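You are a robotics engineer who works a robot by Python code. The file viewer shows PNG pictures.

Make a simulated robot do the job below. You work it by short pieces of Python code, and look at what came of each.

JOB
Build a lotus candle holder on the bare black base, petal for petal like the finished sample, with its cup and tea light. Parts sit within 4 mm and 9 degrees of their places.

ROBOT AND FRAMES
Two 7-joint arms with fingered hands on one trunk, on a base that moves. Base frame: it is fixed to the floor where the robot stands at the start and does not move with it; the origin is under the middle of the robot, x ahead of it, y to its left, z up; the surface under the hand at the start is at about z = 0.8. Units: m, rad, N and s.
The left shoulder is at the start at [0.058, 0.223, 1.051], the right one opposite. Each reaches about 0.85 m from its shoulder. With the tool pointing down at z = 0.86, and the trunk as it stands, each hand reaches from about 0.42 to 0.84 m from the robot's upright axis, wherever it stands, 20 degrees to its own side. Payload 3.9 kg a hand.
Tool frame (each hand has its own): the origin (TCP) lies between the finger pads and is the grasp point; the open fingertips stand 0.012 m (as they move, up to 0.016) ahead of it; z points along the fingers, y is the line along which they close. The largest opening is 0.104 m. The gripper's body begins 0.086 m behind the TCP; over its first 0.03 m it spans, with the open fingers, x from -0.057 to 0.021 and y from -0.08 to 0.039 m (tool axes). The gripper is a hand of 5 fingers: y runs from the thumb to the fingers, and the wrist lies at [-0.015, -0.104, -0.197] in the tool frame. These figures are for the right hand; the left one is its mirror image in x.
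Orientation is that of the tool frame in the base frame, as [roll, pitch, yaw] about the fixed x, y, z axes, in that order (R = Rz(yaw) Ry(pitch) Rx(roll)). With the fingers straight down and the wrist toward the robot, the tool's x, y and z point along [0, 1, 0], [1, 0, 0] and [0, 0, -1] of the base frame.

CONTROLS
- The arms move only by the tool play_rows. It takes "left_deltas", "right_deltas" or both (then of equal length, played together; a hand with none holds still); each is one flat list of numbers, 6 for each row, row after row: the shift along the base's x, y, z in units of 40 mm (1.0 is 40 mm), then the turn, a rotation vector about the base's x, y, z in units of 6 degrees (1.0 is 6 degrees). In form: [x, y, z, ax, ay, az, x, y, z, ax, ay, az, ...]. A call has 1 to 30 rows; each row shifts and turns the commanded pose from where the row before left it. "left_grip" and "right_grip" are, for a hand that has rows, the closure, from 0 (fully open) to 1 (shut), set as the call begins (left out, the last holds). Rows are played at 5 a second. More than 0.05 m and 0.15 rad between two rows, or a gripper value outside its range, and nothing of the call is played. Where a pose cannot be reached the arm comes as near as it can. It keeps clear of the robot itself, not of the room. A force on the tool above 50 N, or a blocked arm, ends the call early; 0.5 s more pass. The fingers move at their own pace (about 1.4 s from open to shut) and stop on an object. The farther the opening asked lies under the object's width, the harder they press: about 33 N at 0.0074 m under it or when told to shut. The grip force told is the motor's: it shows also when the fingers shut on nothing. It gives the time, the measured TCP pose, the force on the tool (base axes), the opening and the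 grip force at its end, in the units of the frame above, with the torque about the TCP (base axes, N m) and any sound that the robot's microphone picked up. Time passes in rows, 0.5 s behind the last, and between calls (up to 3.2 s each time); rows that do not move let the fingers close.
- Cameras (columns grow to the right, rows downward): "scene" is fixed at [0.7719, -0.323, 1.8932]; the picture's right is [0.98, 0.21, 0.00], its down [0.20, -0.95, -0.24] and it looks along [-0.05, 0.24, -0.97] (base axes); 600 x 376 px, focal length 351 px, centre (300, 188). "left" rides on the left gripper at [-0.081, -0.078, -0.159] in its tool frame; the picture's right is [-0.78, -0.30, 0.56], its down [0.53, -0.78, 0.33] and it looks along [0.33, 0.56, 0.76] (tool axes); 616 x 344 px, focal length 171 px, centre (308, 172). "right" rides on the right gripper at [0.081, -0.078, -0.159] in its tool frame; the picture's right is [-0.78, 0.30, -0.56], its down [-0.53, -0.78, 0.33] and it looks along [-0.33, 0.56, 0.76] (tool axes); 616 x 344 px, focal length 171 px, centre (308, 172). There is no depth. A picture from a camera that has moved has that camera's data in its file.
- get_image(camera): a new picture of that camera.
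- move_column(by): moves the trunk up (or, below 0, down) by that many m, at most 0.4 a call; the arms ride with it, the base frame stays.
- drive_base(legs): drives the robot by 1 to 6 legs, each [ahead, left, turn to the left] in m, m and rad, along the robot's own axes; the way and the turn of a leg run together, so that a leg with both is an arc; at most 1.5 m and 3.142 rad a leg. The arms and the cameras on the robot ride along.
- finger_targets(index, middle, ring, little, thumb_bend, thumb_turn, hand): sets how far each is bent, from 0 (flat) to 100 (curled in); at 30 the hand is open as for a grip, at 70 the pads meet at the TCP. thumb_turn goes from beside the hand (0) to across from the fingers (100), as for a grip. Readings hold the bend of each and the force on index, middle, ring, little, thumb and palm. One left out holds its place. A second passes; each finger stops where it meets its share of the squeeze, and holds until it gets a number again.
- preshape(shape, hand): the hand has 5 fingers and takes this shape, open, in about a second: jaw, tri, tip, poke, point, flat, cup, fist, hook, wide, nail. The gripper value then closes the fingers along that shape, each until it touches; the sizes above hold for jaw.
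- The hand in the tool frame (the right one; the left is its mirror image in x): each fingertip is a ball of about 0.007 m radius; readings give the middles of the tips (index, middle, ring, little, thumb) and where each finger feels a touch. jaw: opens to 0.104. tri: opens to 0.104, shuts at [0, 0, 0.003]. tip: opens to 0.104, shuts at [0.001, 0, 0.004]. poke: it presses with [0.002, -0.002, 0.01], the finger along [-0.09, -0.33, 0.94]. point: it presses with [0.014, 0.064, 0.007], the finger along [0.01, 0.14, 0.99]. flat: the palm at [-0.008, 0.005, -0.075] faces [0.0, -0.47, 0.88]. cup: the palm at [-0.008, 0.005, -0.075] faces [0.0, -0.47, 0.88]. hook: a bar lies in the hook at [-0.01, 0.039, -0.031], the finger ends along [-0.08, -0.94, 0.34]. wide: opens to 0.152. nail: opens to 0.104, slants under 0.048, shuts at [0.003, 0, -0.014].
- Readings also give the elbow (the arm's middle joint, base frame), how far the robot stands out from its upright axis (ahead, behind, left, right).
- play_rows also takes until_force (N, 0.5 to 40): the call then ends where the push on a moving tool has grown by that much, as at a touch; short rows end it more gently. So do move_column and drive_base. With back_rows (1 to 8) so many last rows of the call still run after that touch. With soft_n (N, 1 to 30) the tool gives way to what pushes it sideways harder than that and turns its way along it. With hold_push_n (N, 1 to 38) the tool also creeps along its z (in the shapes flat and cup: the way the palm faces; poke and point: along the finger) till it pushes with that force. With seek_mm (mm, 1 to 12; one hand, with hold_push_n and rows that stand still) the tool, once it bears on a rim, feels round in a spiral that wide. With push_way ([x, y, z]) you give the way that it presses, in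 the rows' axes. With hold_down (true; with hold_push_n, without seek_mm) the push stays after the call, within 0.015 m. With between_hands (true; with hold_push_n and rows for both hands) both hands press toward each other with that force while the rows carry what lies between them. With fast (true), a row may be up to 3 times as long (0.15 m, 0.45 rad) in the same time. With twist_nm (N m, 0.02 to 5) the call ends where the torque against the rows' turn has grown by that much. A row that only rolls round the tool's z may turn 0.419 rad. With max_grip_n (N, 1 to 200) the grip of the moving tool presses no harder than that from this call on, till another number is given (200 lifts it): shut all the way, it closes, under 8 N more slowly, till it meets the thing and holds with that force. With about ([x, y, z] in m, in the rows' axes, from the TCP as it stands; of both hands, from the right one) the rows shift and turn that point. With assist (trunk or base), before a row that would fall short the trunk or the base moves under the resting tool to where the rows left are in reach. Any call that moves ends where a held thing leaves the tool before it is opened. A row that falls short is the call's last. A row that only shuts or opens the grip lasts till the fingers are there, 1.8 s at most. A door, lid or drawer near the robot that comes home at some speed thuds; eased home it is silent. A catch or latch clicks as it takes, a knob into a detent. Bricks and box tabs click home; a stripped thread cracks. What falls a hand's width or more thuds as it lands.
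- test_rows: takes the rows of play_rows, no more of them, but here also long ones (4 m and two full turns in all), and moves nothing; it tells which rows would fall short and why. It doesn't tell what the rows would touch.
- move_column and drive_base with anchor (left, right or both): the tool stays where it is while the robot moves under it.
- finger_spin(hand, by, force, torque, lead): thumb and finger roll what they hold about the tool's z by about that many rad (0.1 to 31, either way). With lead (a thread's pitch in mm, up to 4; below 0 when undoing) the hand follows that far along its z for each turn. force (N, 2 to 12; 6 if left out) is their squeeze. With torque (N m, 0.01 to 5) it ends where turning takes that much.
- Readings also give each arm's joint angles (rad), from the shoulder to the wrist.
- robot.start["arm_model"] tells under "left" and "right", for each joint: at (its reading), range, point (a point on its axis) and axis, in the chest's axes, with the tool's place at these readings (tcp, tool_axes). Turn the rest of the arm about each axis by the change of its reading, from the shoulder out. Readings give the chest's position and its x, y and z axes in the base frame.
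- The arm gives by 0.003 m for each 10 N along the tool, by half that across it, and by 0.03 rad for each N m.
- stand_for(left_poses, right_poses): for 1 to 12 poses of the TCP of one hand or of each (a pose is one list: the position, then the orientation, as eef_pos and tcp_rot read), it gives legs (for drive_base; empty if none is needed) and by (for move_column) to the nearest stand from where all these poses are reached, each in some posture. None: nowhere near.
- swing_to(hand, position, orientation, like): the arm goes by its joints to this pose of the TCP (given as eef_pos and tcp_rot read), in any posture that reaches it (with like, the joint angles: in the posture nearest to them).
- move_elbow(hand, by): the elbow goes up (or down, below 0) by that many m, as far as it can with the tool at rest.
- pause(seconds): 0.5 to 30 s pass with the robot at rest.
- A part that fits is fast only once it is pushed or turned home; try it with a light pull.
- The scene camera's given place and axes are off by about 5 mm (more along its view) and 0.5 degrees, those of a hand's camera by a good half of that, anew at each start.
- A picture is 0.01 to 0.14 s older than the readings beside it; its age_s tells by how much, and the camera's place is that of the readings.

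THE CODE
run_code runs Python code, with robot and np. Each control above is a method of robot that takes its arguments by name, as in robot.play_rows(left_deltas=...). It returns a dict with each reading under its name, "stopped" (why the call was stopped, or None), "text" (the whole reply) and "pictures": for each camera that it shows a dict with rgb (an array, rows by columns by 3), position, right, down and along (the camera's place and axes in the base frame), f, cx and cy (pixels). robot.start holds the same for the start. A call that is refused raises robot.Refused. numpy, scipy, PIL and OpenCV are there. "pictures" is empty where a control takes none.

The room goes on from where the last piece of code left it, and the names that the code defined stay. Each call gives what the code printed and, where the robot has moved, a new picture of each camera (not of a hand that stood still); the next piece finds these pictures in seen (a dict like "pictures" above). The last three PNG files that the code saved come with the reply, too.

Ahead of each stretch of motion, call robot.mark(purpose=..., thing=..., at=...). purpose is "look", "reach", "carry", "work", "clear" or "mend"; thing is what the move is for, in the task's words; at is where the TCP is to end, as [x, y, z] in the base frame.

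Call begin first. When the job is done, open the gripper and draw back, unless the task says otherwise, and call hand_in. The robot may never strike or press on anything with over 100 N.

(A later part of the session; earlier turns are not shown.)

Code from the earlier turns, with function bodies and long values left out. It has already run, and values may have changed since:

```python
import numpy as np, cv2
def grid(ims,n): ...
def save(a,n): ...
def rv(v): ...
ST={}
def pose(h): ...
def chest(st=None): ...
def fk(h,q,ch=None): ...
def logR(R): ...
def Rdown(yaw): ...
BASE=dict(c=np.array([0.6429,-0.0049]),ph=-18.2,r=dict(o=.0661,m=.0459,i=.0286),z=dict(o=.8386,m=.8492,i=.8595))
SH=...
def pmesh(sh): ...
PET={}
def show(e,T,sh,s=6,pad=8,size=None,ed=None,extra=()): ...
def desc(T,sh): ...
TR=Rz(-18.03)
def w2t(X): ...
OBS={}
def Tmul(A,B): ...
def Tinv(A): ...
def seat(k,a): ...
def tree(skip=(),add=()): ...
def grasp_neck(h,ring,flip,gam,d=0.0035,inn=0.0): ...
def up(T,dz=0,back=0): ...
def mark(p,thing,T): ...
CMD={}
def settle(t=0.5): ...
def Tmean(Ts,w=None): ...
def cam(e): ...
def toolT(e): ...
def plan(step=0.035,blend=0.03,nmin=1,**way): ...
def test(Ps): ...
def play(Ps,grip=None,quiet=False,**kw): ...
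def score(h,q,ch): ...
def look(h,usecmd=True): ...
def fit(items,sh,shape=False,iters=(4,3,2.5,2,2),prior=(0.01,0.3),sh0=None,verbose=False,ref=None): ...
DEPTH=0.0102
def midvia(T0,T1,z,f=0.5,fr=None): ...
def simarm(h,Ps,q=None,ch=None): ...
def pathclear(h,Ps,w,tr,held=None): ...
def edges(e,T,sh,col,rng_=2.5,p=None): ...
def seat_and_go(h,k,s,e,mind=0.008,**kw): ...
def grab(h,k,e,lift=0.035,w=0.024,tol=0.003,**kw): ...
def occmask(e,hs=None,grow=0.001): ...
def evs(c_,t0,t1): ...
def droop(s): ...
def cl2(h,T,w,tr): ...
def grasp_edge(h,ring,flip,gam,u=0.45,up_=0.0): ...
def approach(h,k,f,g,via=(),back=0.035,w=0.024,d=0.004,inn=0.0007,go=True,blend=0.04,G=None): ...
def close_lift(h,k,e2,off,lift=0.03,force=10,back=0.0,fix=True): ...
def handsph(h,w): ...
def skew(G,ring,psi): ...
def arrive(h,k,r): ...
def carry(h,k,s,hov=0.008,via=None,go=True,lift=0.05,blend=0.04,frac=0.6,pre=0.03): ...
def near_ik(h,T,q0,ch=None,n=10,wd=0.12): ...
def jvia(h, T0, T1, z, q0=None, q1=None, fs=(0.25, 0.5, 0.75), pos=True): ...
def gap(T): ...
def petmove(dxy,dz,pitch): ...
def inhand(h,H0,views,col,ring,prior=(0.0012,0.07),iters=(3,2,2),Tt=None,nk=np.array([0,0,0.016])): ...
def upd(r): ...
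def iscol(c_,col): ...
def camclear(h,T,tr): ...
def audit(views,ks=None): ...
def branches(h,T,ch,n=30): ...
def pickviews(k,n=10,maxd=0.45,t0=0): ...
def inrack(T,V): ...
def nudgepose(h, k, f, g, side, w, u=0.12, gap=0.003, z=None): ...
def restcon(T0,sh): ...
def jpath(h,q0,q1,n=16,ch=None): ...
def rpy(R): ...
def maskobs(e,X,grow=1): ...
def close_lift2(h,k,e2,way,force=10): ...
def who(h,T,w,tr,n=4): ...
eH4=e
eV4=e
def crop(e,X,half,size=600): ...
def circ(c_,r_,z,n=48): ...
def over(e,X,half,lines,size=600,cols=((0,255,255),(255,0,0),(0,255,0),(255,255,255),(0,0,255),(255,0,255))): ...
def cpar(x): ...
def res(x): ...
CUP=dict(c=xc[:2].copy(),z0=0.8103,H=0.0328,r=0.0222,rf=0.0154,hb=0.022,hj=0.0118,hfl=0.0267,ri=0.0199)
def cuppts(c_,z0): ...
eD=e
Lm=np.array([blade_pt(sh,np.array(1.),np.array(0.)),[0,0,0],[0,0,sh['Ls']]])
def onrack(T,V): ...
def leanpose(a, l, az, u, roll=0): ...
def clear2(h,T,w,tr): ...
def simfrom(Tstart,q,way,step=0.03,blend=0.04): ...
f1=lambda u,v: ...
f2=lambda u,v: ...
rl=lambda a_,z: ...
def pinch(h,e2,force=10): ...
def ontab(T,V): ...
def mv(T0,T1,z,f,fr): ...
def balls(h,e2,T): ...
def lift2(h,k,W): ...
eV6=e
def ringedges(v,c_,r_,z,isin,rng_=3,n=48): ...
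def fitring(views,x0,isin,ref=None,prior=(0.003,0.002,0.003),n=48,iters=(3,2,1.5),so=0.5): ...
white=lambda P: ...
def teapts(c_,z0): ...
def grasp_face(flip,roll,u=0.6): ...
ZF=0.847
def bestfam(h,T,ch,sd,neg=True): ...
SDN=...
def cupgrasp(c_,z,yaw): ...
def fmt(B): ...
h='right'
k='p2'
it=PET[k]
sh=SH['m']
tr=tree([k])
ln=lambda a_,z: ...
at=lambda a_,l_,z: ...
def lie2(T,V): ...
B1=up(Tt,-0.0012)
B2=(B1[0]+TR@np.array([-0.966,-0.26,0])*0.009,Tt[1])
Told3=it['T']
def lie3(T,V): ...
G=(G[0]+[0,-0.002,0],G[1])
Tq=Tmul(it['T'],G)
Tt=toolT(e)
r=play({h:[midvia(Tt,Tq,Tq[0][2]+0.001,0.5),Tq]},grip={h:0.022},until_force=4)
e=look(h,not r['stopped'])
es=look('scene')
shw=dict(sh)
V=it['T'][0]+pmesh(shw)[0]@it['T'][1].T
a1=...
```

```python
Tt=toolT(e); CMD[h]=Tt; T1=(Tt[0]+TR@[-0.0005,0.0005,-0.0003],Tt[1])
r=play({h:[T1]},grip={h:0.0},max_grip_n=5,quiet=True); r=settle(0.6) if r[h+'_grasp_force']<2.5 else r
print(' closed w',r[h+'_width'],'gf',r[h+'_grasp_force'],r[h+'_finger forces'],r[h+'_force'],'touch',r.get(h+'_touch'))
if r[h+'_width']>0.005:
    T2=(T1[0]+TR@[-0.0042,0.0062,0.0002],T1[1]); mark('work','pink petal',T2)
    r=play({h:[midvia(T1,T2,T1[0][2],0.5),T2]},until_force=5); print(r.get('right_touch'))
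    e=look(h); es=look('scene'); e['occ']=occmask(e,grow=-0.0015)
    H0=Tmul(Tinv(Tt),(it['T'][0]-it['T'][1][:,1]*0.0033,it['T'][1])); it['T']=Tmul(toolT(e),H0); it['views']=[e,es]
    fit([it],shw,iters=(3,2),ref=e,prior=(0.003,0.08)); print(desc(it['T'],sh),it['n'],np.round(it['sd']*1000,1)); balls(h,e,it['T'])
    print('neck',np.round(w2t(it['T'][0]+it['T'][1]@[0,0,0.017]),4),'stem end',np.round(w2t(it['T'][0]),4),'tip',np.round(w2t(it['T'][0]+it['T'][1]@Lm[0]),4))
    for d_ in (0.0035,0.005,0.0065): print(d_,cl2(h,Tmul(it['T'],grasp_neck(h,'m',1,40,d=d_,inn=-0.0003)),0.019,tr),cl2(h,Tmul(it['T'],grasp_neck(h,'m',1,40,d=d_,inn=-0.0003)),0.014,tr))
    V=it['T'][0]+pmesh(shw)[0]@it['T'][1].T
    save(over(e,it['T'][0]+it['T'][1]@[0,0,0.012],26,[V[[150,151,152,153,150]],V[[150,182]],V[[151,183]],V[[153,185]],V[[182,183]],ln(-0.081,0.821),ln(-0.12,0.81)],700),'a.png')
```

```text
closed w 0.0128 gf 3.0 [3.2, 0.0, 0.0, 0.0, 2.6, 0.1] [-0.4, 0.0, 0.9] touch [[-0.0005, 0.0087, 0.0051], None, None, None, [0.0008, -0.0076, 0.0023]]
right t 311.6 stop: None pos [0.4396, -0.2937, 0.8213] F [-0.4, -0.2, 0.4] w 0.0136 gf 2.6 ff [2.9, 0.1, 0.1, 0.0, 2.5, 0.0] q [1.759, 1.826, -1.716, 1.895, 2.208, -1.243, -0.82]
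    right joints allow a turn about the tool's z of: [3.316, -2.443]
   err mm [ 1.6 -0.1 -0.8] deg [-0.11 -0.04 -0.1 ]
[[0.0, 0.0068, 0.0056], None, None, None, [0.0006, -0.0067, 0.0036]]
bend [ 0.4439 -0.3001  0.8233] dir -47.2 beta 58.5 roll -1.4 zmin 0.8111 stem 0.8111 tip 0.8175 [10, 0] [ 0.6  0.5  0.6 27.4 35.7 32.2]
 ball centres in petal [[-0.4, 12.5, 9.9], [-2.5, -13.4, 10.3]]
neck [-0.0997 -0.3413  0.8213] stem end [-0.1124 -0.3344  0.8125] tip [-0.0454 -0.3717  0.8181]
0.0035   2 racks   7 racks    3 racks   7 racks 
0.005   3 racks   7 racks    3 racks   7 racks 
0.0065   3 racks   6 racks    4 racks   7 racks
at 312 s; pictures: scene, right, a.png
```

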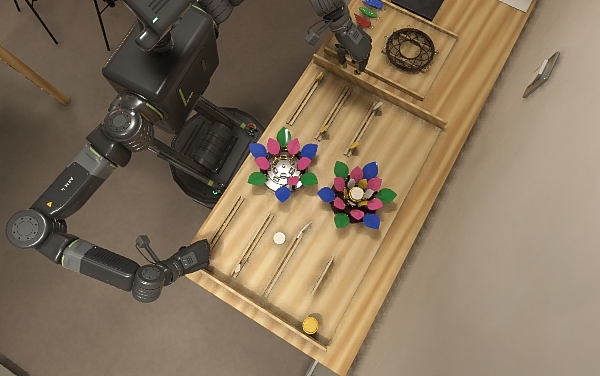

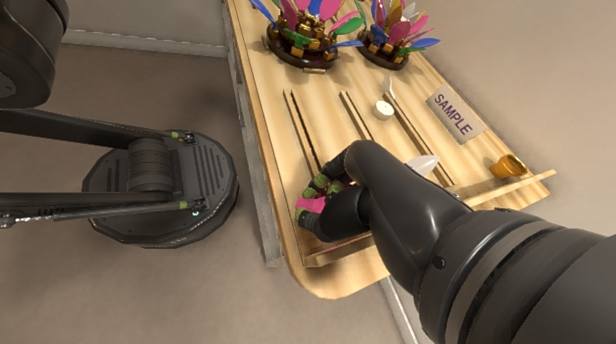

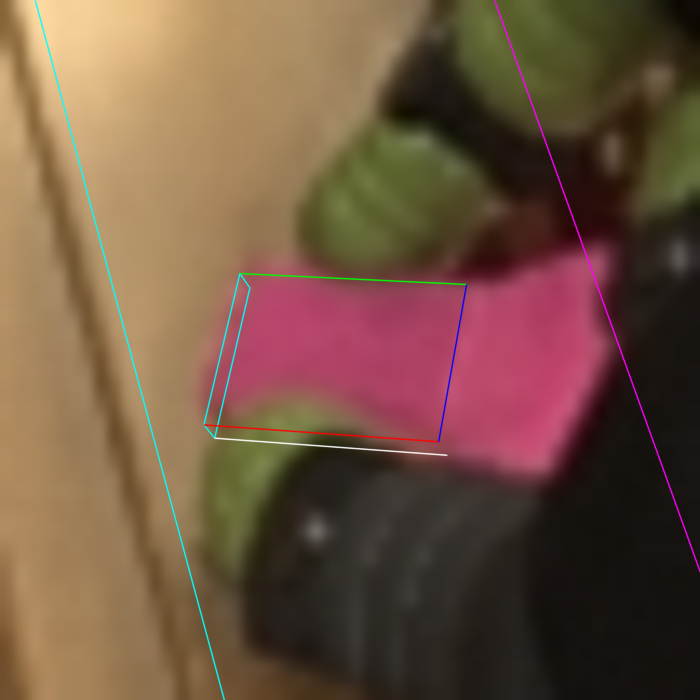

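```python
it['G']=grasp_neck(h,'m',1,40,d=0.0037,inn=-0.0003); it['nk']=it['G'][0]+0.003*it['G'][1][:,2]; Tq=Tmul(it['T'],it['G']); Tt=toolT(e); CMD[h]=Tt
Tq=(Tq[0],rv(0.6*logR(Tq[1]@Tt[1].T))@Tt[1]); mark('reach','pink petal',Tq)
r=play({h:[Tt,Tt,midvia(Tt,Tq,(Tt[0][2]+Tq[0][2])/2,0.5),Tq]},grip={h:0.0205},until_force=4)
e=look(h,not r['stopped']); es=look('scene'); print(ST.get('right_touch')); it['views']=[e,es]; e['occ']=occmask(e,grow=-0.0015)
fit([it],shw,iters=(3,2),ref=e,prior=(0.002,0.06)); print(desc(it['T'],sh),it['n'],np.round(it['sd']*1000,1)); balls(h,e,it['T'])
V=it['T'][0]+pmesh(shw)[0]@it['T'][1].T
save(over(e,it['T'][0]+it['T'][1]@[0,0,0.012],26,[V[[150,151,152,153,150]],V[[150,182]],V[[151,183]],V[[153,185]],V[[182,183]],ln(-0.081,0.821),ln(-0.12,0.81)],700),'a.png')
```

```text
right t 313.8 stop: None pos [0.4435, -0.2988, 0.8244] F [0.0, -0.2, -0.8] w 0.0197 gf 0.0 ff [0.1, 0.0, 0.0, 0.0, 0.0, 0.0] q [1.761, 1.789, -1.705, 1.859, 2.218, -1.295, -0.873]
    right joints allow a turn about the tool's z of: [2.443, -2.443]
   err mm [ 1.  -0.2  0.5] deg [-0.02  0.22 -0.16]
None
bend [ 0.445  -0.301   0.8231] dir -48.5 beta 58.8 roll -0.6 zmin 0.8111 stem 0.8111 tip 0.8170 [25, 0] [ 0.5  0.3  0.6 23.6 31.1 15.2]
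 ball centres in petal [[0.1, 17.4, 16.2], [-1.4, -19.3, 15.1]]
at 314 s; pictures: scene, right, a.png
```

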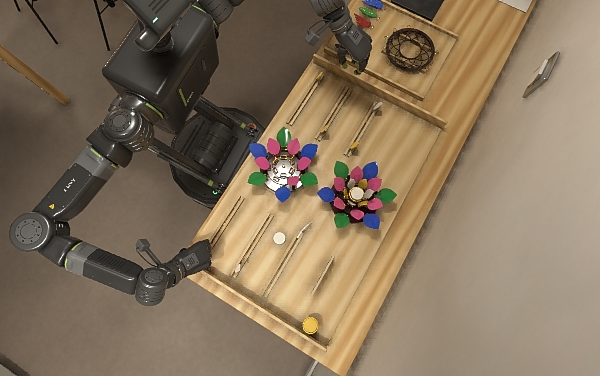

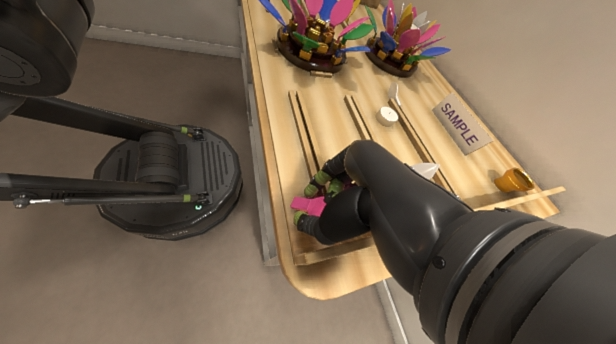

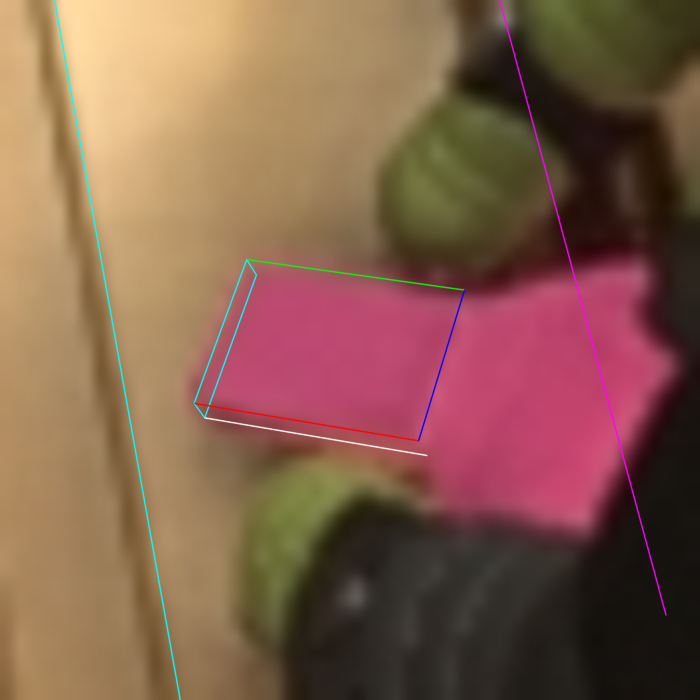

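```python
Tc=toolT(e); CMD[h]=Tc; Tc=(Tc[0]+it['T'][1]@[0.0008,0.0005,0.0007],Tc[1])
r=play({h:[Tc,Tc]},grip={h:0.0},max_grip_n=10,quiet=True); r=settle(0.8) if r[h+'_grasp_force']<3 else r
print(' closed w',r[h+'_width'],'gf',r[h+'_grasp_force'],r[h+'_finger forces'],r[h+'_force'],'touch',r.get(h+'_touch'))
if r[h+'_grasp_force']>8: it['con']=None; e3=lift2(h,k,[(CMD[h][0]+TR@[0.0,0.006,0.035],CMD[h][1])])
```

```text
closed w 0.0126 gf 10.1 [7.4, 0.0, 0.0, 0.0, 7.5, 0.1] [0.2, -0.1, -0.6] touch [[0.0011, 0.0072, 0.0042], None, None, None, [0.0001, -0.0078, 0.0024]]
 lifted None w 0.012 gf 10.5 [8.0, 0.0, 0.0, 0.1, 8.2, 0.0] [[0.0013, 0.0072, 0.0044], None, None, None, [0.0, -0.007, 0.0016]]
 in hand: neck [-0.5  0.4  2.2] rot change (petal axes) [ 1.1 -0.6  0.8] [15] rms 0.45 sd deg [2.1 2.2 1.6] touch in petal [-0.1 -0.3 15.6]
at 316 s; pictures: scene, right, a.png
```

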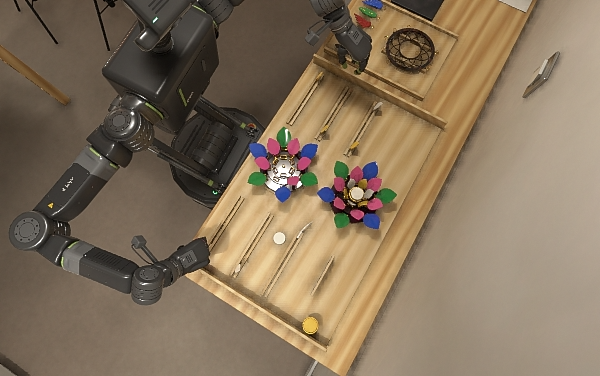

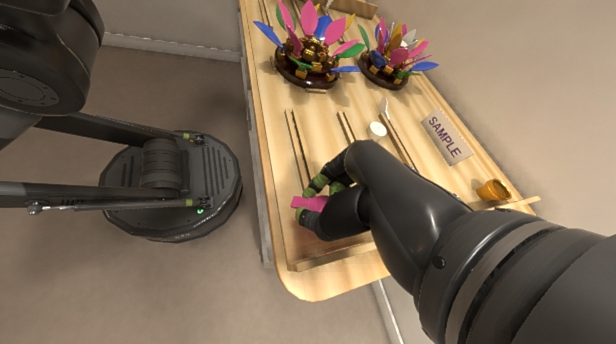

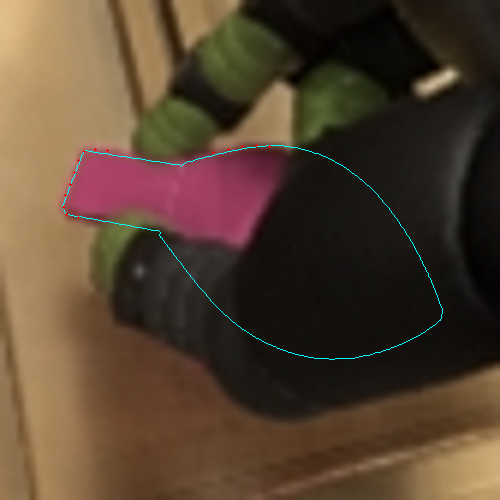

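```python
s=('m',-90); H=it['H']; T0=CMD[h]; Tpl=Tmul(seat(*s),Tinv(H)); Th=up(Tpl,DEPTH+0.008)
print('turn',np.degrees(np.linalg.norm(logR(Th[1]@T0[1].T))))
via=[midvia(T0,Th,0.905,0.1,0.08),midvia(T0,Th,0.945,0.45,0.45),midvia(T0,Th,0.945,0.9,0.94)]
carry(h,k,s,via=via,go=False)
Ps=plan(blend=0.04,right=via+[up(Th,0.03),Th]); Q_=simarm(h,Ps[h]); print(np.round([np.r_[q,er*1000,score(h,q,chest())] for q,er in Q_],2))
print('left hand',np.round(w2t(pose('left')[0]),3),'right wrist at end',np.round(w2t(fk(h,Q_[-1][0])[2][5]),3),'cam',np.round(w2t(Th[0]+Th[1]@[.085,-.085,-.169]),3),camclear(h,Tpl,tree([k])))
```

```text
turn 81.24526859696446
17 every row is in reach
hand 36 56 74 83 92 100 107 93 81 71 62 59 58 42 26 17 12 (p5)
  petal 28 53 74 81 89 97 103 88 74 63 55 53 56 43 27 12 9
  arm min 91 end 91 q [2.04, 0.27, -1.89, 2.07, 1.23, -1.99, 1.6] elbow z 1.137 | seated   0 base    2 base  
[[ 1.79  1.79 -1.59  1.9   2.21 -1.37 -0.74  0.17  0.61]
 [ 1.82  1.78 -1.53  1.96  2.17 -1.37 -0.61  0.01  0.55]
 [ 1.84  1.76 -1.46  2.05  2.09 -1.35 -0.43  0.01  0.46]
 [ 1.85  1.73 -1.41  2.15  1.97 -1.32 -0.23  0.04  0.36]
 [ 1.87  1.66 -1.36  2.24  1.84 -1.32 -0.01  0.05  0.27]
 [ 1.89  1.57 -1.33  2.32  1.71 -1.37  0.21  0.05  0.2 ]
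 [ 1.91  1.45 -1.31  2.37  1.59 -1.46  0.43  0.06  0.14]
 [ 1.93  1.31 -1.31  2.41  1.48 -1.56  0.64  0.06  0.11]
 [ 1.95  1.15 -1.34  2.42  1.39 -1.69  0.83  0.05  0.09]
 [ 1.96  0.98 -1.39  2.41  1.32 -1.81  0.99  0.04  0.1 ]
 [ 1.98  0.82 -1.44  2.37  1.27 -1.93  1.14  0.04  0.07]
 [ 2.03  0.66 -1.54  2.3   1.26 -2.01  1.27  0.    0.  ]
 [ 2.14  0.51 -1.7   2.22  1.3  -2.    1.4   0.08  0.01]
 [ 2.14  0.38 -1.79  2.14  1.3  -2.01  1.49  0.    0.  ]
 [ 2.09  0.29 -1.85  2.07  1.27 -2.01  1.56  0.04  0.  ]
 [ 2.05  0.27 -1.88  2.07  1.24 -1.99  1.59  0.    0.01]
 [ 2.04  0.27 -1.89  2.07  1.23 -1.99  1.6   0.06  0.02]]
left hand [0.043 0.317 1.   ] right wrist at end [-0.1    0.073  1.038] cam [-0.078  0.132  0.953] (39, 'g1')
at 316 s; pictures: scene
```

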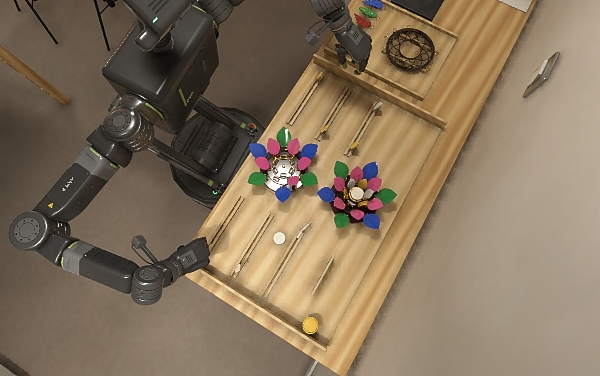

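```python
via=[midvia(T0,Th,0.90,0.1,0.07),midvia(T0,Th,0.935,0.45,0.38),midvia(T0,Th,0.935,0.92,0.92)]
e=carry(h,k,s,via=via)
```

```text
16 every row is in reach
hand 36 55 72 81 90 98 87 73 63 54 50 53 42 26 17 12 (p5)
  petal 28 54 71 79 87 93 82 67 55 46 43 48 43 27 12 9
  arm min 91 end 91 q [2.04, 0.27, -1.89, 2.07, 1.23, -1.99, 1.59] elbow z 1.136 | seated   0 base    2 base  
right t 320.6 stop: None pos [0.6284, -0.046, 0.8755] F [-0.1, -0.6, -0.4] w 0.012 gf 10.1 ff [8.2, 0.0, 0.0, 0.1, 8.1, 0.1] q [2.157, 0.216, -2.019, 2.073, 1.307, -1.852, 1.651]
    right joints allow a turn about the tool's z of: [1.571, -3.491]
   err mm [ 0.8 -0.5  0.1] deg [-0.11 -0.11  0.15]
rms 0.66 base [ 0.6416 -0.0037] -18.04 [0.066  0.0456 0.0285] [0.8392 0.8491 0.8591] sd [0.0002 0.0002 0.0003]
 mounts [-0.082  -0.0766 -0.1591] [ 0.0816 -0.0786 -0.159 ]
 tool corr mm [(0.1, 0.4, 0.5), (0.4, -0.5, -0.2), (0.4, -0.4, -0.1), (0.3, 0.4, 0.3), (-0.2, -0.2, -0.1), (0.4, 0.2, -0.4)]
 socks 5 [1.2 0.2 0.1 0.1 0.5]
 in hand: neck [-1.4  0.1  1.6] rot change (petal axes) [-1.4 -2.6  0.6] [11, 0, 1] rms 1.04 sd deg [1.7 1.6 1.5] touch in petal [-0.2 -0.4 14.7]
 stem end in socket frame [1.  0.  8.4] [-1.3 -2.6  0.7]
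at 321 s; pictures: scene, right, a.png
```

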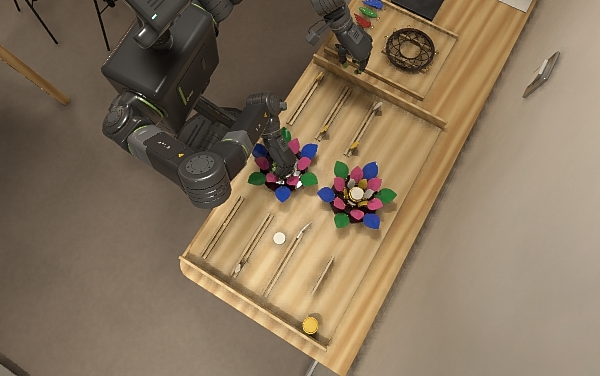

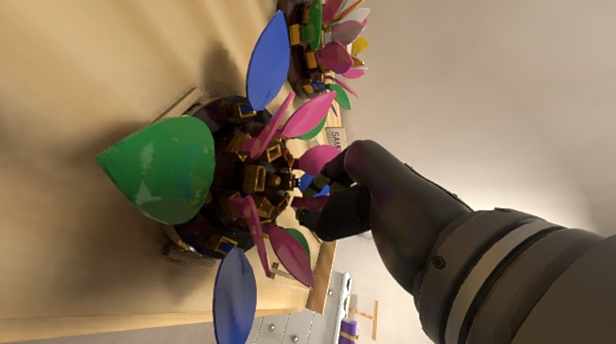

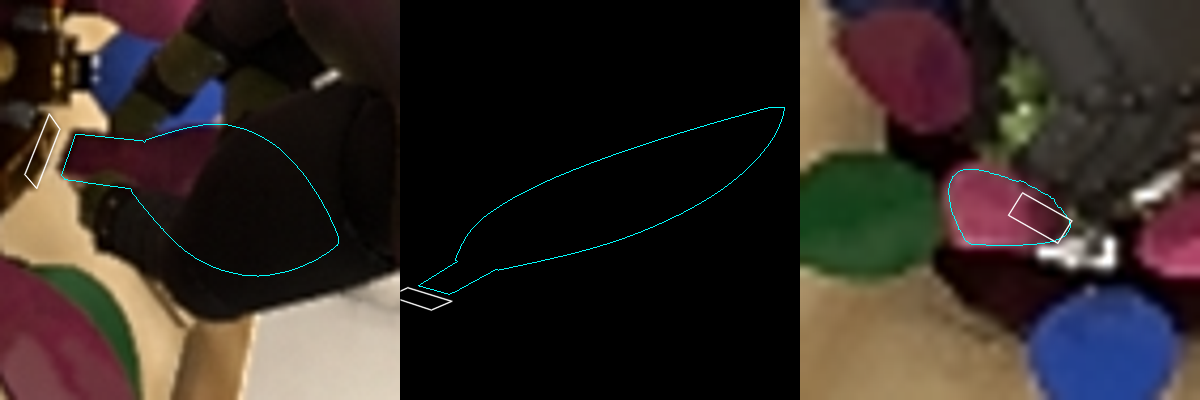

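```python
eH2=e; it['H']=Tmean([H,it['H']]); e=seat_and_go(h,k,s,e,mind=0.0075)
```

```text
None of 12 [0.1, -1.2, 4.0] w 0.0116 gf 10.1 [10.3, 0.1, 0.1, 0.0, 9.1, 0.0] []
 in hand: neck [-0.9  0.4  1.8] rot change (petal axes) [ 0.1  0.1 -0. ] [2, 0, 0] rms 0.10 sd deg [3. 3. 3.] touch in petal [-0.1  0.1 14.2]
 stem end in socket frame [ -0.2  -0.3 -10.8] [-0.  -0.1 -0.1]
 tips over rim [[0.1, 11.3, 3.0], [-1.5, -11.9, 4.5]]
right t 326.5 stop: None pos [0.6359, -0.0223, 0.9118] F [0.7, 0.2, 0.5] w 0.0251 gf 0.0 ff [0.1, 0.0, 0.0, 0.0, 0.0, 0.0] q [2.26, 0.164, -1.981, 2.014, 1.421, -1.829, 1.618]
    right joints allow a turn about the tool's z of: [1.222, -3.316]
 placed p2 ('m', -90) [-6.6 -1.1 -8.3] [1.  7.7 3.7] [39, 0, 9]
at 327 s; pictures: scene, right, a.png, b.png
```

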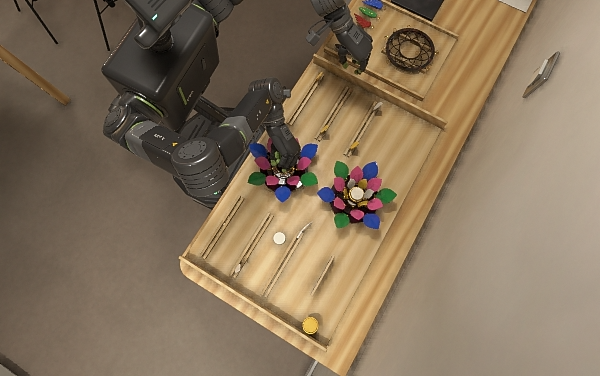

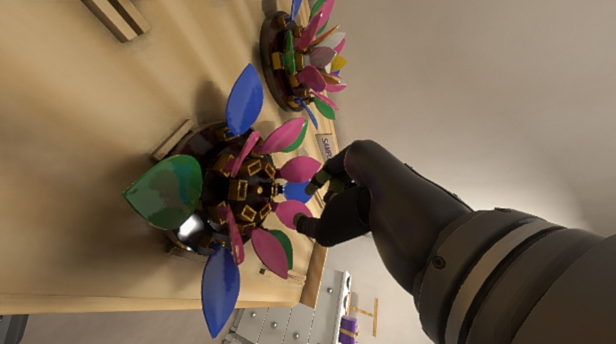

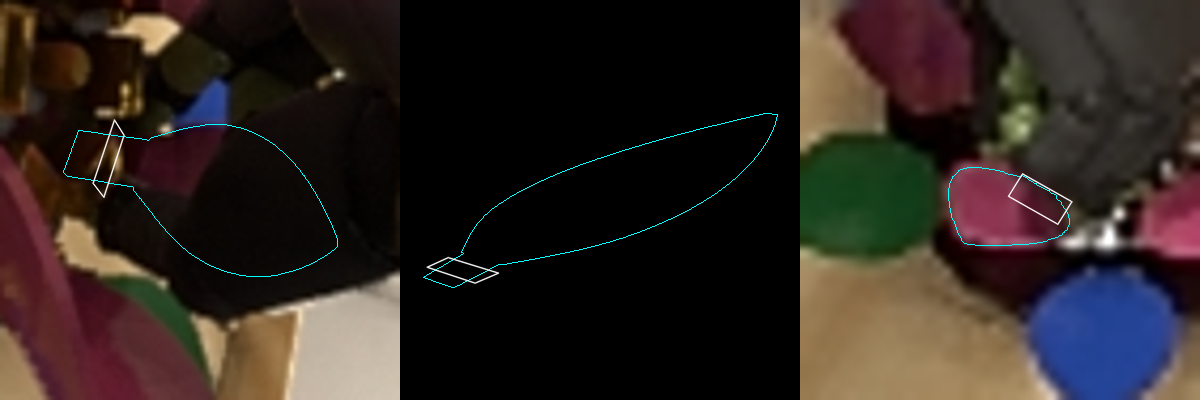

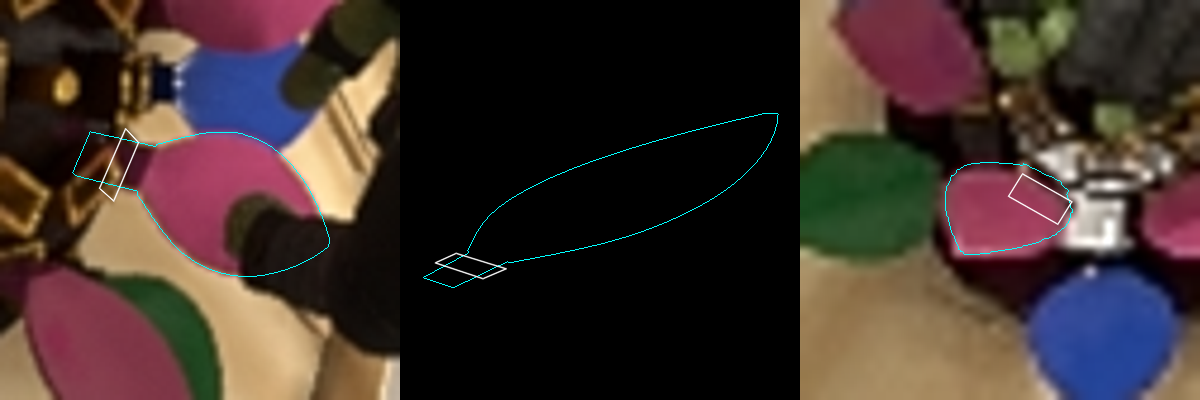

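```python
eV2=e; PET['p2']['T']=droop(('m',-90)); CEN=np.array(BASE['c']); print(CEN)
vs=[eV2,eH2,eV6,eV4,eH4,eD]
save(grid([over(v,np.r_[CEN,0.852],int(0.022*171/((np.r_[CEN,0.852]-cam(v)['position'])@cam(v)['along']))+2,[circ(CEN,0.004,0.856),circ(CEN,0.004,0.847),circ(CEN,0.0154,0.847)],450) for v in vs],3),'a.png')
tr=tree(['cup']); Wt=w2t(OBS['walls']); print(np.unique(Wt[(np.abs(Wt[:,1]+0.3)<0.005)][:,[0,2]].round(3),axis=0).tolist())
def cupgrasp(c_,z,yaw,tilt=2.0):
    R=Rdown(yaw-18.03)@rv([-np.radians(tilt),0,0]); return np.r_[c_,z]-R[:,2]*0.0037,R
for y_ in (-30,-20,-10,0,10,20):
    T=cupgrasp(CUP['c'],0.8378,y_); b=bestfam(h,T,chest(),SDN); Tc=cupgrasp(CEN,ZF+0.0275,y_)
    print(y_,cl2(h,T,0.058,tr),'%.2f'%b[0],None if b[1] is None else np.round(b[1],1),'| place',cl2(h,Tc,0.054,tr),'balls z',np.round([(T[0]+T[1]@v)[2] for v in([0,.029,.0047],[0,-.029,.0027])],4))
```

```text
[ 0.6416 -0.0037]
[]
-30   2 walls   2 walls  0.72 [ 1.6  0.8 -1.4  0.9  1.  -1.1  0.8] | place   7 base   15 p3     balls z [0.8378 0.8378]
-20   8 walls   8 walls  0.72 [ 1.6  0.8 -1.3  0.9  1.1 -1.   0.6] | place   6 base   15 p3     balls z [0.8378 0.8378]
-10  14 walls  15 walls  0.69 [ 1.6  0.8 -1.3  0.8  1.2 -1.   0.3] | place   6 base   16 p3     balls z [0.8378 0.8378]
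0  20 walls  19 walls  0.62 [ 1.6  0.8 -1.3  0.8  1.3 -0.9  0. ] | place   6 base   18 p3     balls z [0.8378 0.8378]
10  14 walls  14 walls  0.49 [ 1.6  0.8 -1.2  0.6  1.5 -1.  -0.3] | place   6 base   17 p5     balls z [0.8378 0.8378]
20   8 walls   7 walls  0.28 [ 1.7  0.7 -1.5  0.4  1.9 -1.  -0.7] | place   6 base   15 p5     balls z [0.8378 0.8378]
at 327 s; pictures: a.png
```

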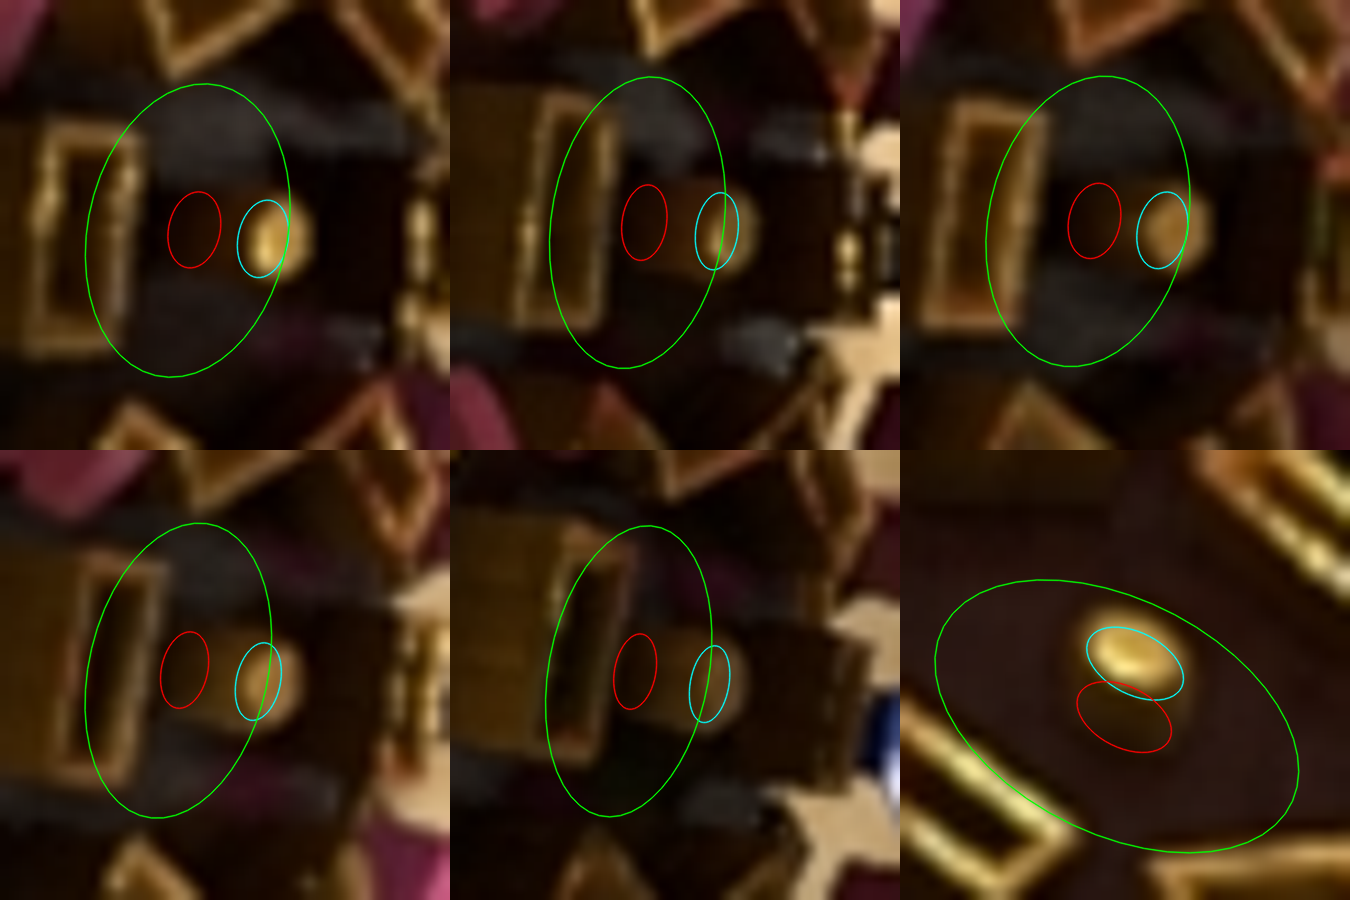

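```python
OBS['peg']=np.vstack([circ(CEN,0.005,z,16) for z in np.linspace(0.847,0.858,6)]+[circ(CEN,0.002,0.860,8)])
Tp=cupgrasp(CUP['c'],0.8378,-5); Tpre=up(Tp,0.045); T0=CMD[h]; print('turn',np.degrees(np.linalg.norm(logR(Tpre[1]@T0[1].T))))
via=[up(T0,0.04),midvia(T0,Tpre,0.96,0.4,0.6),midvia(T0,Tpre,0.93,0.9,0.97)]
Ps=plan(blend=0.04,right=via+[up(Tpre,0.015),Tpre]); print(len(Ps[h]),test(Ps)); print(pathclear(h,Ps[h],0.058,tree())); print(np.round([np.r_[q,er*1000] for q,er in simarm(h,Ps[h])],2)[::2])
```

```text
turn 37.93978293521704
18 every row is in reach
hand 30 45 41 41 48 67 76 69 71 74 81 71 67 73 69 54 38 32 (p6)
  arm min 142 end 161 q [1.91, 0.8, -1.87, 0.8, 1.66, -0.86, 0.2] elbow z 1.088
[[ 2.28  0.17 -1.97  2.01  1.43 -1.83  1.6   0.14]
 [ 2.34  0.3  -1.94  2.02  1.41 -1.8   1.5   0.01]
 [ 2.34  0.54 -1.98  2.02  1.3  -1.65  1.37  0.01]
 [ 2.33  0.75 -1.99  1.95  1.23 -1.49  1.22  0.02]
 [ 2.29  0.87 -2.    1.82  1.21 -1.33  1.06  0.02]
 [ 2.23  0.93 -2.    1.63  1.25 -1.18  0.88  0.02]
 [ 2.15  0.93 -1.97  1.37  1.36 -1.04  0.66  0.04]
 [ 2.04  0.87 -1.92  1.04  1.54 -0.93  0.39  0.08]
 [ 1.92  0.8  -1.87  0.8   1.66 -0.87  0.19  0.02]]
at 327 s; pictures: scene
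```

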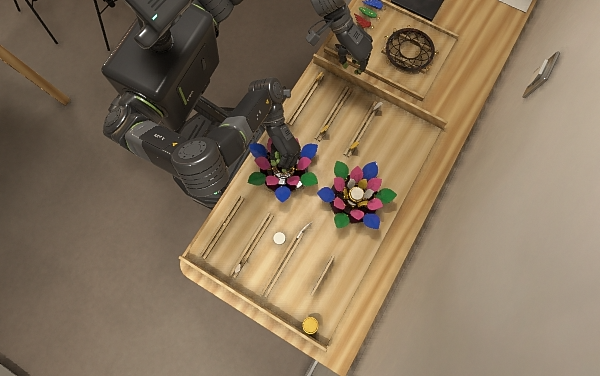

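```python
mark('reach','cup',Tp); r=play(Ps,grip={h:0.058}); e=look(h); es=look('scene'); eC=e; print(np.array(ST['right_fingertips'])[[0,4]])
C0=np.r_[CUP['c'],0.83]
cl=lambda c_,z0:[circ(c_,CUP['r'],z0+CUP['H']),circ(c_,CUP['r'],z0+CUP['hb']),circ(c_,CUP['rf'],z0),circ(c_,CUP['ri'],z0+CUP['H'])]
a1=over(e,C0,32,cl(CUP['c'],CUP['z0']),640); a0,box,k_=crop(e,C0,32,640); print(box,k_)
save(np.hstack([a1,a0]),'a.png')
a2=over(es,np.r_[CEN,0.87],45,[droop(it_['placed'])[0]+pmesh(SH[it_['ring']])[0][np.r_[0:25,74:49:-1]]@droop(it_['placed'])[1].T for it_ in PET.values() if it_.get('placed')],900,cols=((0,255,255),)); save(a2,'b.png')
audit([es,eV2,eH2,eV6],['p2','p6','p4'])
```

```text
right t 331.2 stop: None pos [0.8228, -0.4448, 0.8858] F [-0.2, -0.2, 0.3] w 0.0564 gf 0.1 ff [0.0, 0.0, 0.1, 0.1, 0.0, 0.0] q [1.929, 0.81, -1.874, 0.82, 1.642, -0.873, 0.215]
    right joints allow a turn about the tool's z of: [1.222, -0.524]
   err mm [-0.4 -0.7 -0.7] deg [-0.14  0.39 -0.11]
[[-0.0006  0.0365  0.0036]
 [-0.0001 -0.0373  0.0036]]
[251 180 315 244] 10.0
  p2 ('m', -90) stem end [ -2.5  -0.1 -10.4] tilt [0.7 5.4 2.5] [12, 38, 3, 0]
  p4 ('m', 30) stem end [ -0.1  -0.4 -10.3] tilt [-1.8  3.3 -0.9] [30, 60, 53, 34]
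  p6 ('m', -30) stem end [-1.2 -0.6 -9.9] tilt [-1.   5.3  0.1] [9, 42, 29, 34]
at 331 s; pictures: scene, right, a.png, b.png
```

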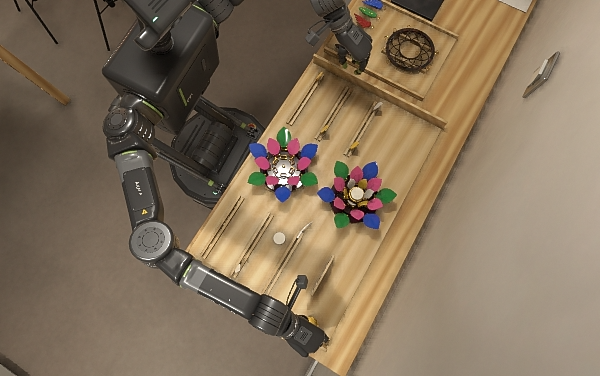

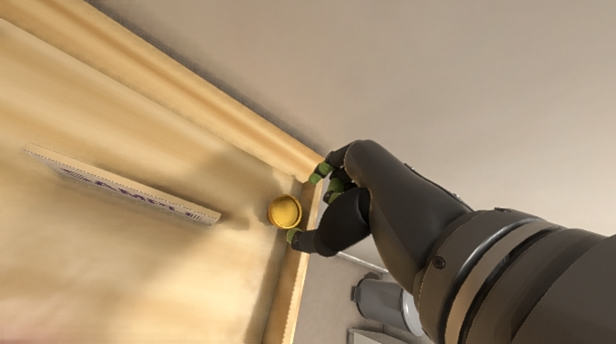

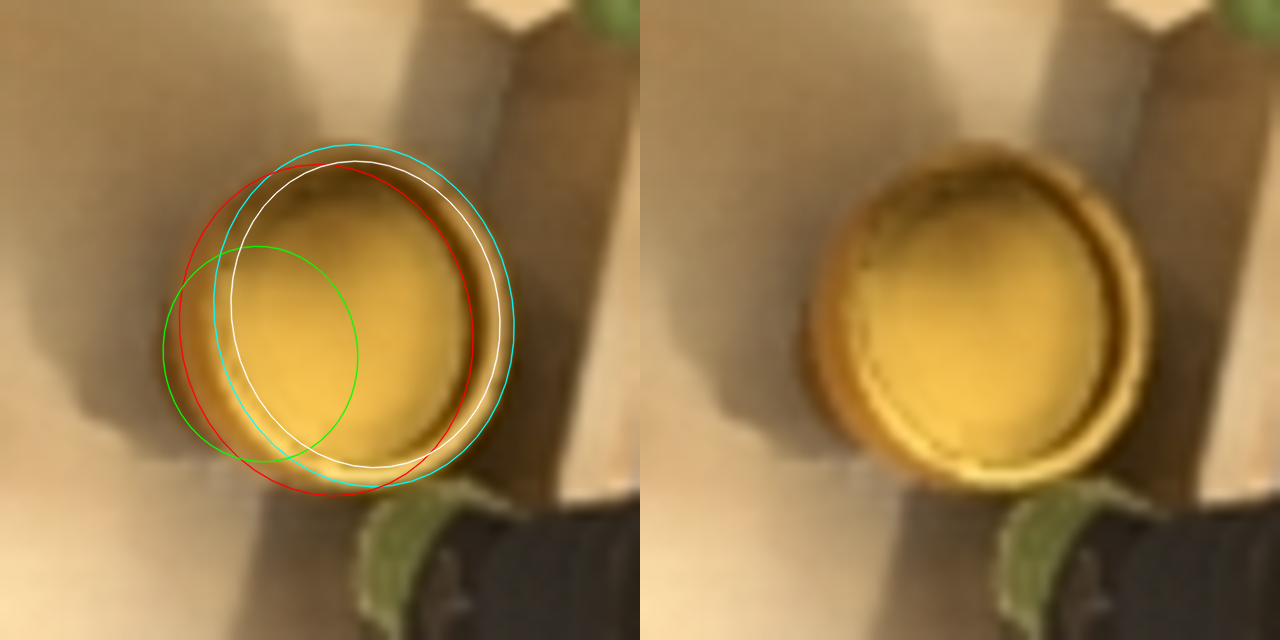

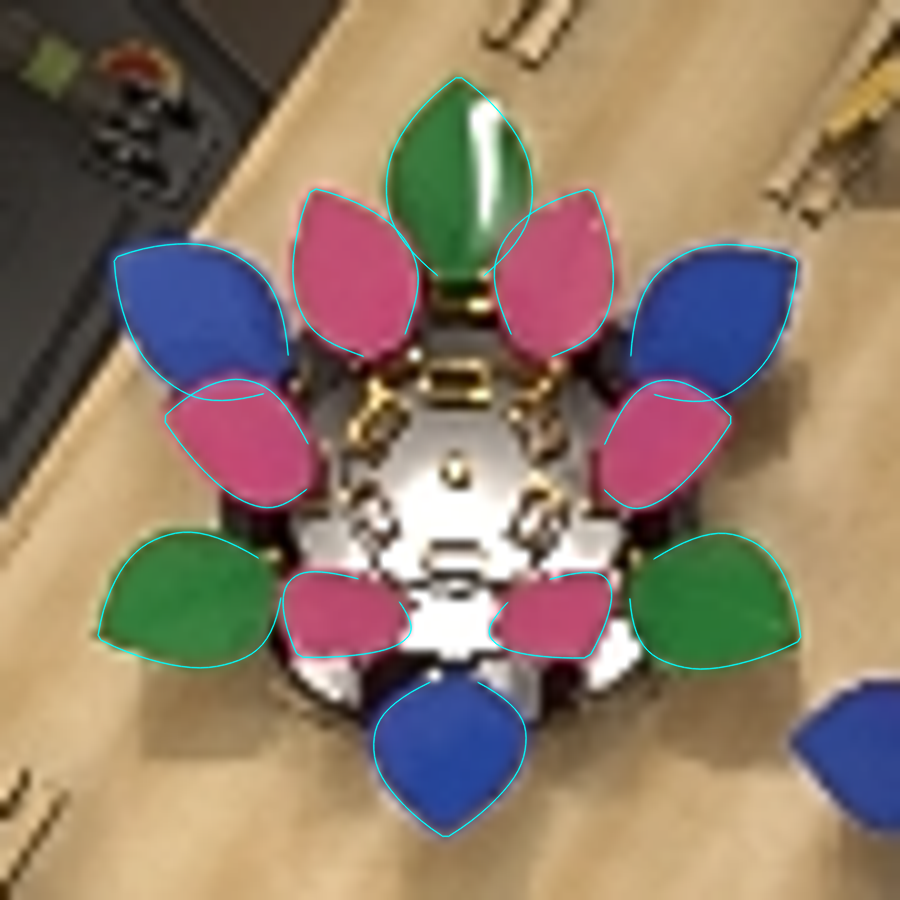

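```python
CUP['c']=CUP['c']+(TR@[0.0,0.0004,0])[:2]
Tp=cupgrasp(CUP['c'],0.8378,-5,tilt=0.5); CMD[h]=toolT(e)
r=play(plan(step=0.016,right=[up(Tp,0.015),Tp]),until_force=5); e2=look(h,not r['stopped'])
Tt=toolT(e2); print('balls',np.round([w2t(Tt[0]+Tt[1]@v)-w2t(np.r_[CUP['c'],0]) for v in np.array(ST['right_fingertips'])[[0,4]]],4))
a0,box,k_=crop(e2,C0,36,640); print(box,k_); save(np.hstack([over(e2,C0,36,cl(CUP['c'],CUP['z0']),640),a0]),'a.png')
```

```text
right t 333.6 stop: None pos [0.8238, -0.443, 0.8427] F [-0.2, 0.3, 0.3] w 0.0564 gf 0.0 ff [0.0, 0.1, 0.0, 0.1, 0.1, 0.0] q [1.887, 0.798, -1.936, 0.812, 1.688, -0.805, 0.216]
    right joints allow a turn about the tool's z of: [1.047, -0.349]
   err mm [0.4 0.8 1.2] deg [-0.26  0.12 -0.05]
balls [[ 0.0358 -0.0036  0.8389]
 [-0.0376  0.0033  0.8383]]
[265 169 337 241] 8.88888888888889
at 334 s; pictures: scene, right, a.png
```

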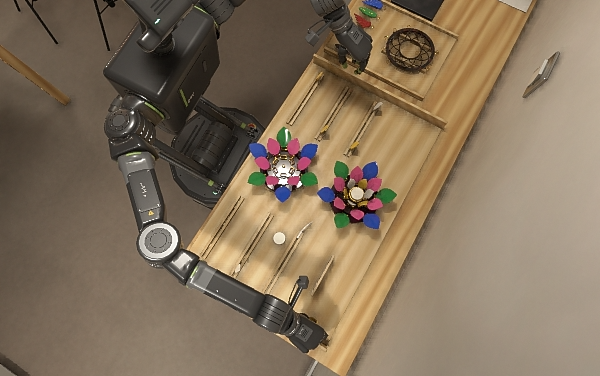

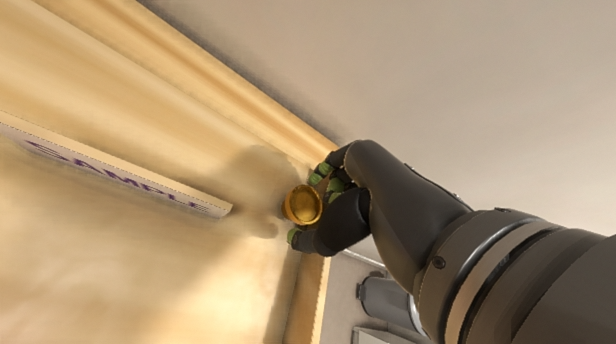

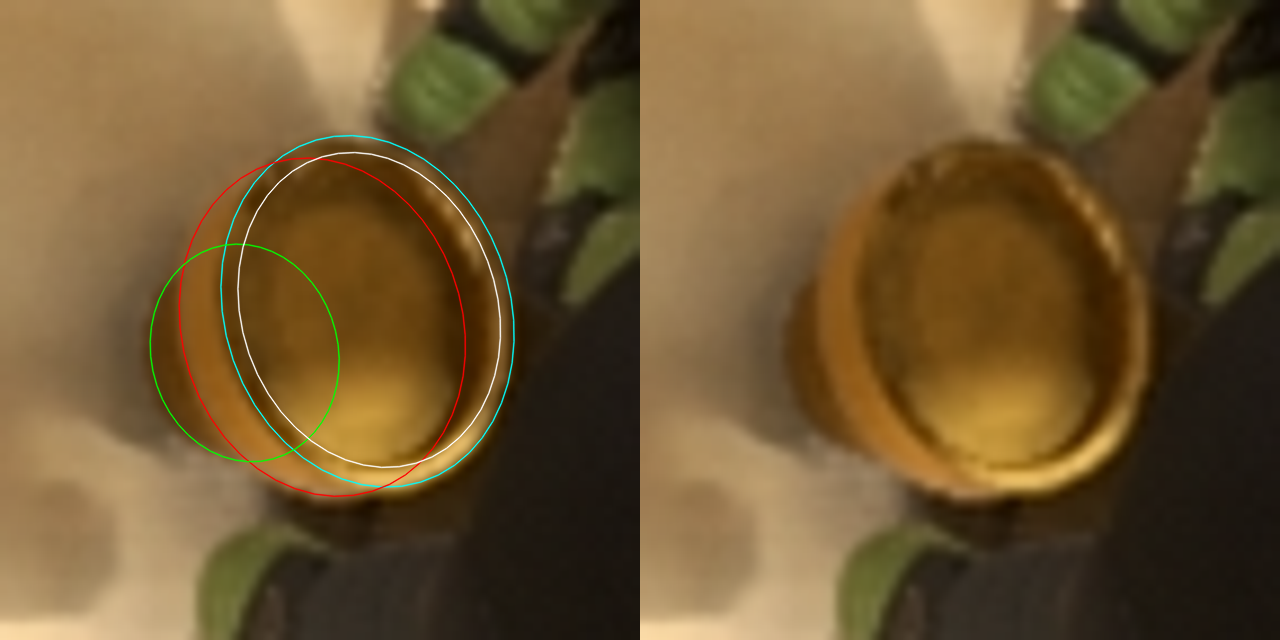

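```python
CMD[h]=Tt; Tc=up(Tt,-0.001)
r=play({h:[Tc]},grip={h:0.0},max_grip_n=14,quiet=True); r=settle(0.8) if r[h+'_grasp_force']<5 else r
print(' closed w',r[h+'_width'],'gf',r[h+'_grasp_force'],r[h+'_finger forces'],r[h+'_force'],'touch',r.get(h+'_touch'),np.array(r['right_fingertips'])[[0,4]])
if r[h+'_grasp_force']>9:
    HC=Tmul(Tinv(Tc),(np.r_[CUP['c'],CUP['z0']],np.eye(3))); W=(Tc[0]+TR@[-0.003,0.006,0.04],Tc[1]); mark('carry','cup',W)
    r=play(plan(step=0.016,right=[W])); print(r.get('right_touch')); e3=look(h); Tcup=Tmul(toolT(e3),HC)
    def cl3(T): return [T[0]+x_@T[1].T for x_ in cl([0,0],0)]
    a0,box,k_=crop(e3,Tcup[0]+[0,0,.02],36,640); print(box,k_); save(np.hstack([over(e3,Tcup[0]+[0,0,.02],36,cl3(Tcup),640),a0]),'a.png')
```

```text
closed w 0.0396 gf 14.7 [13.0, 0.0, 0.0, 0.0, 12.9, 0.1] [-1.4, 0.2, -0.3] touch [[0.0005, 0.0212, 0.0041], None, None, None, [-0.0014, -0.022, 0.0025]] [[-0.0009  0.0264  0.0048]
 [ 0.0002 -0.027   0.004 ]]
right t 336.6 stop: None pos [0.8223, -0.4379, 0.8808] F [-0.2, -0.3, -1.3] w 0.0385 gf 13.7 ff [12.7, 0.0, 0.0, 0.1, 12.7, 0.0] q [1.957, 0.808, -1.918, 0.852, 1.655, -0.881, 0.244]
    right joints allow a turn about the tool's z of: [1.222, -0.524]
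   err mm [ 0.3 -1.1 -0.4] deg [-0.07  0.12 -0.13]
[[0.001, 0.0212, 0.0037], None, None, None, [-0.0007, -0.0218, 0.0029]]
[265 169 337 241] 8.88888888888889
at 337 s; pictures: scene, right, a.png
```

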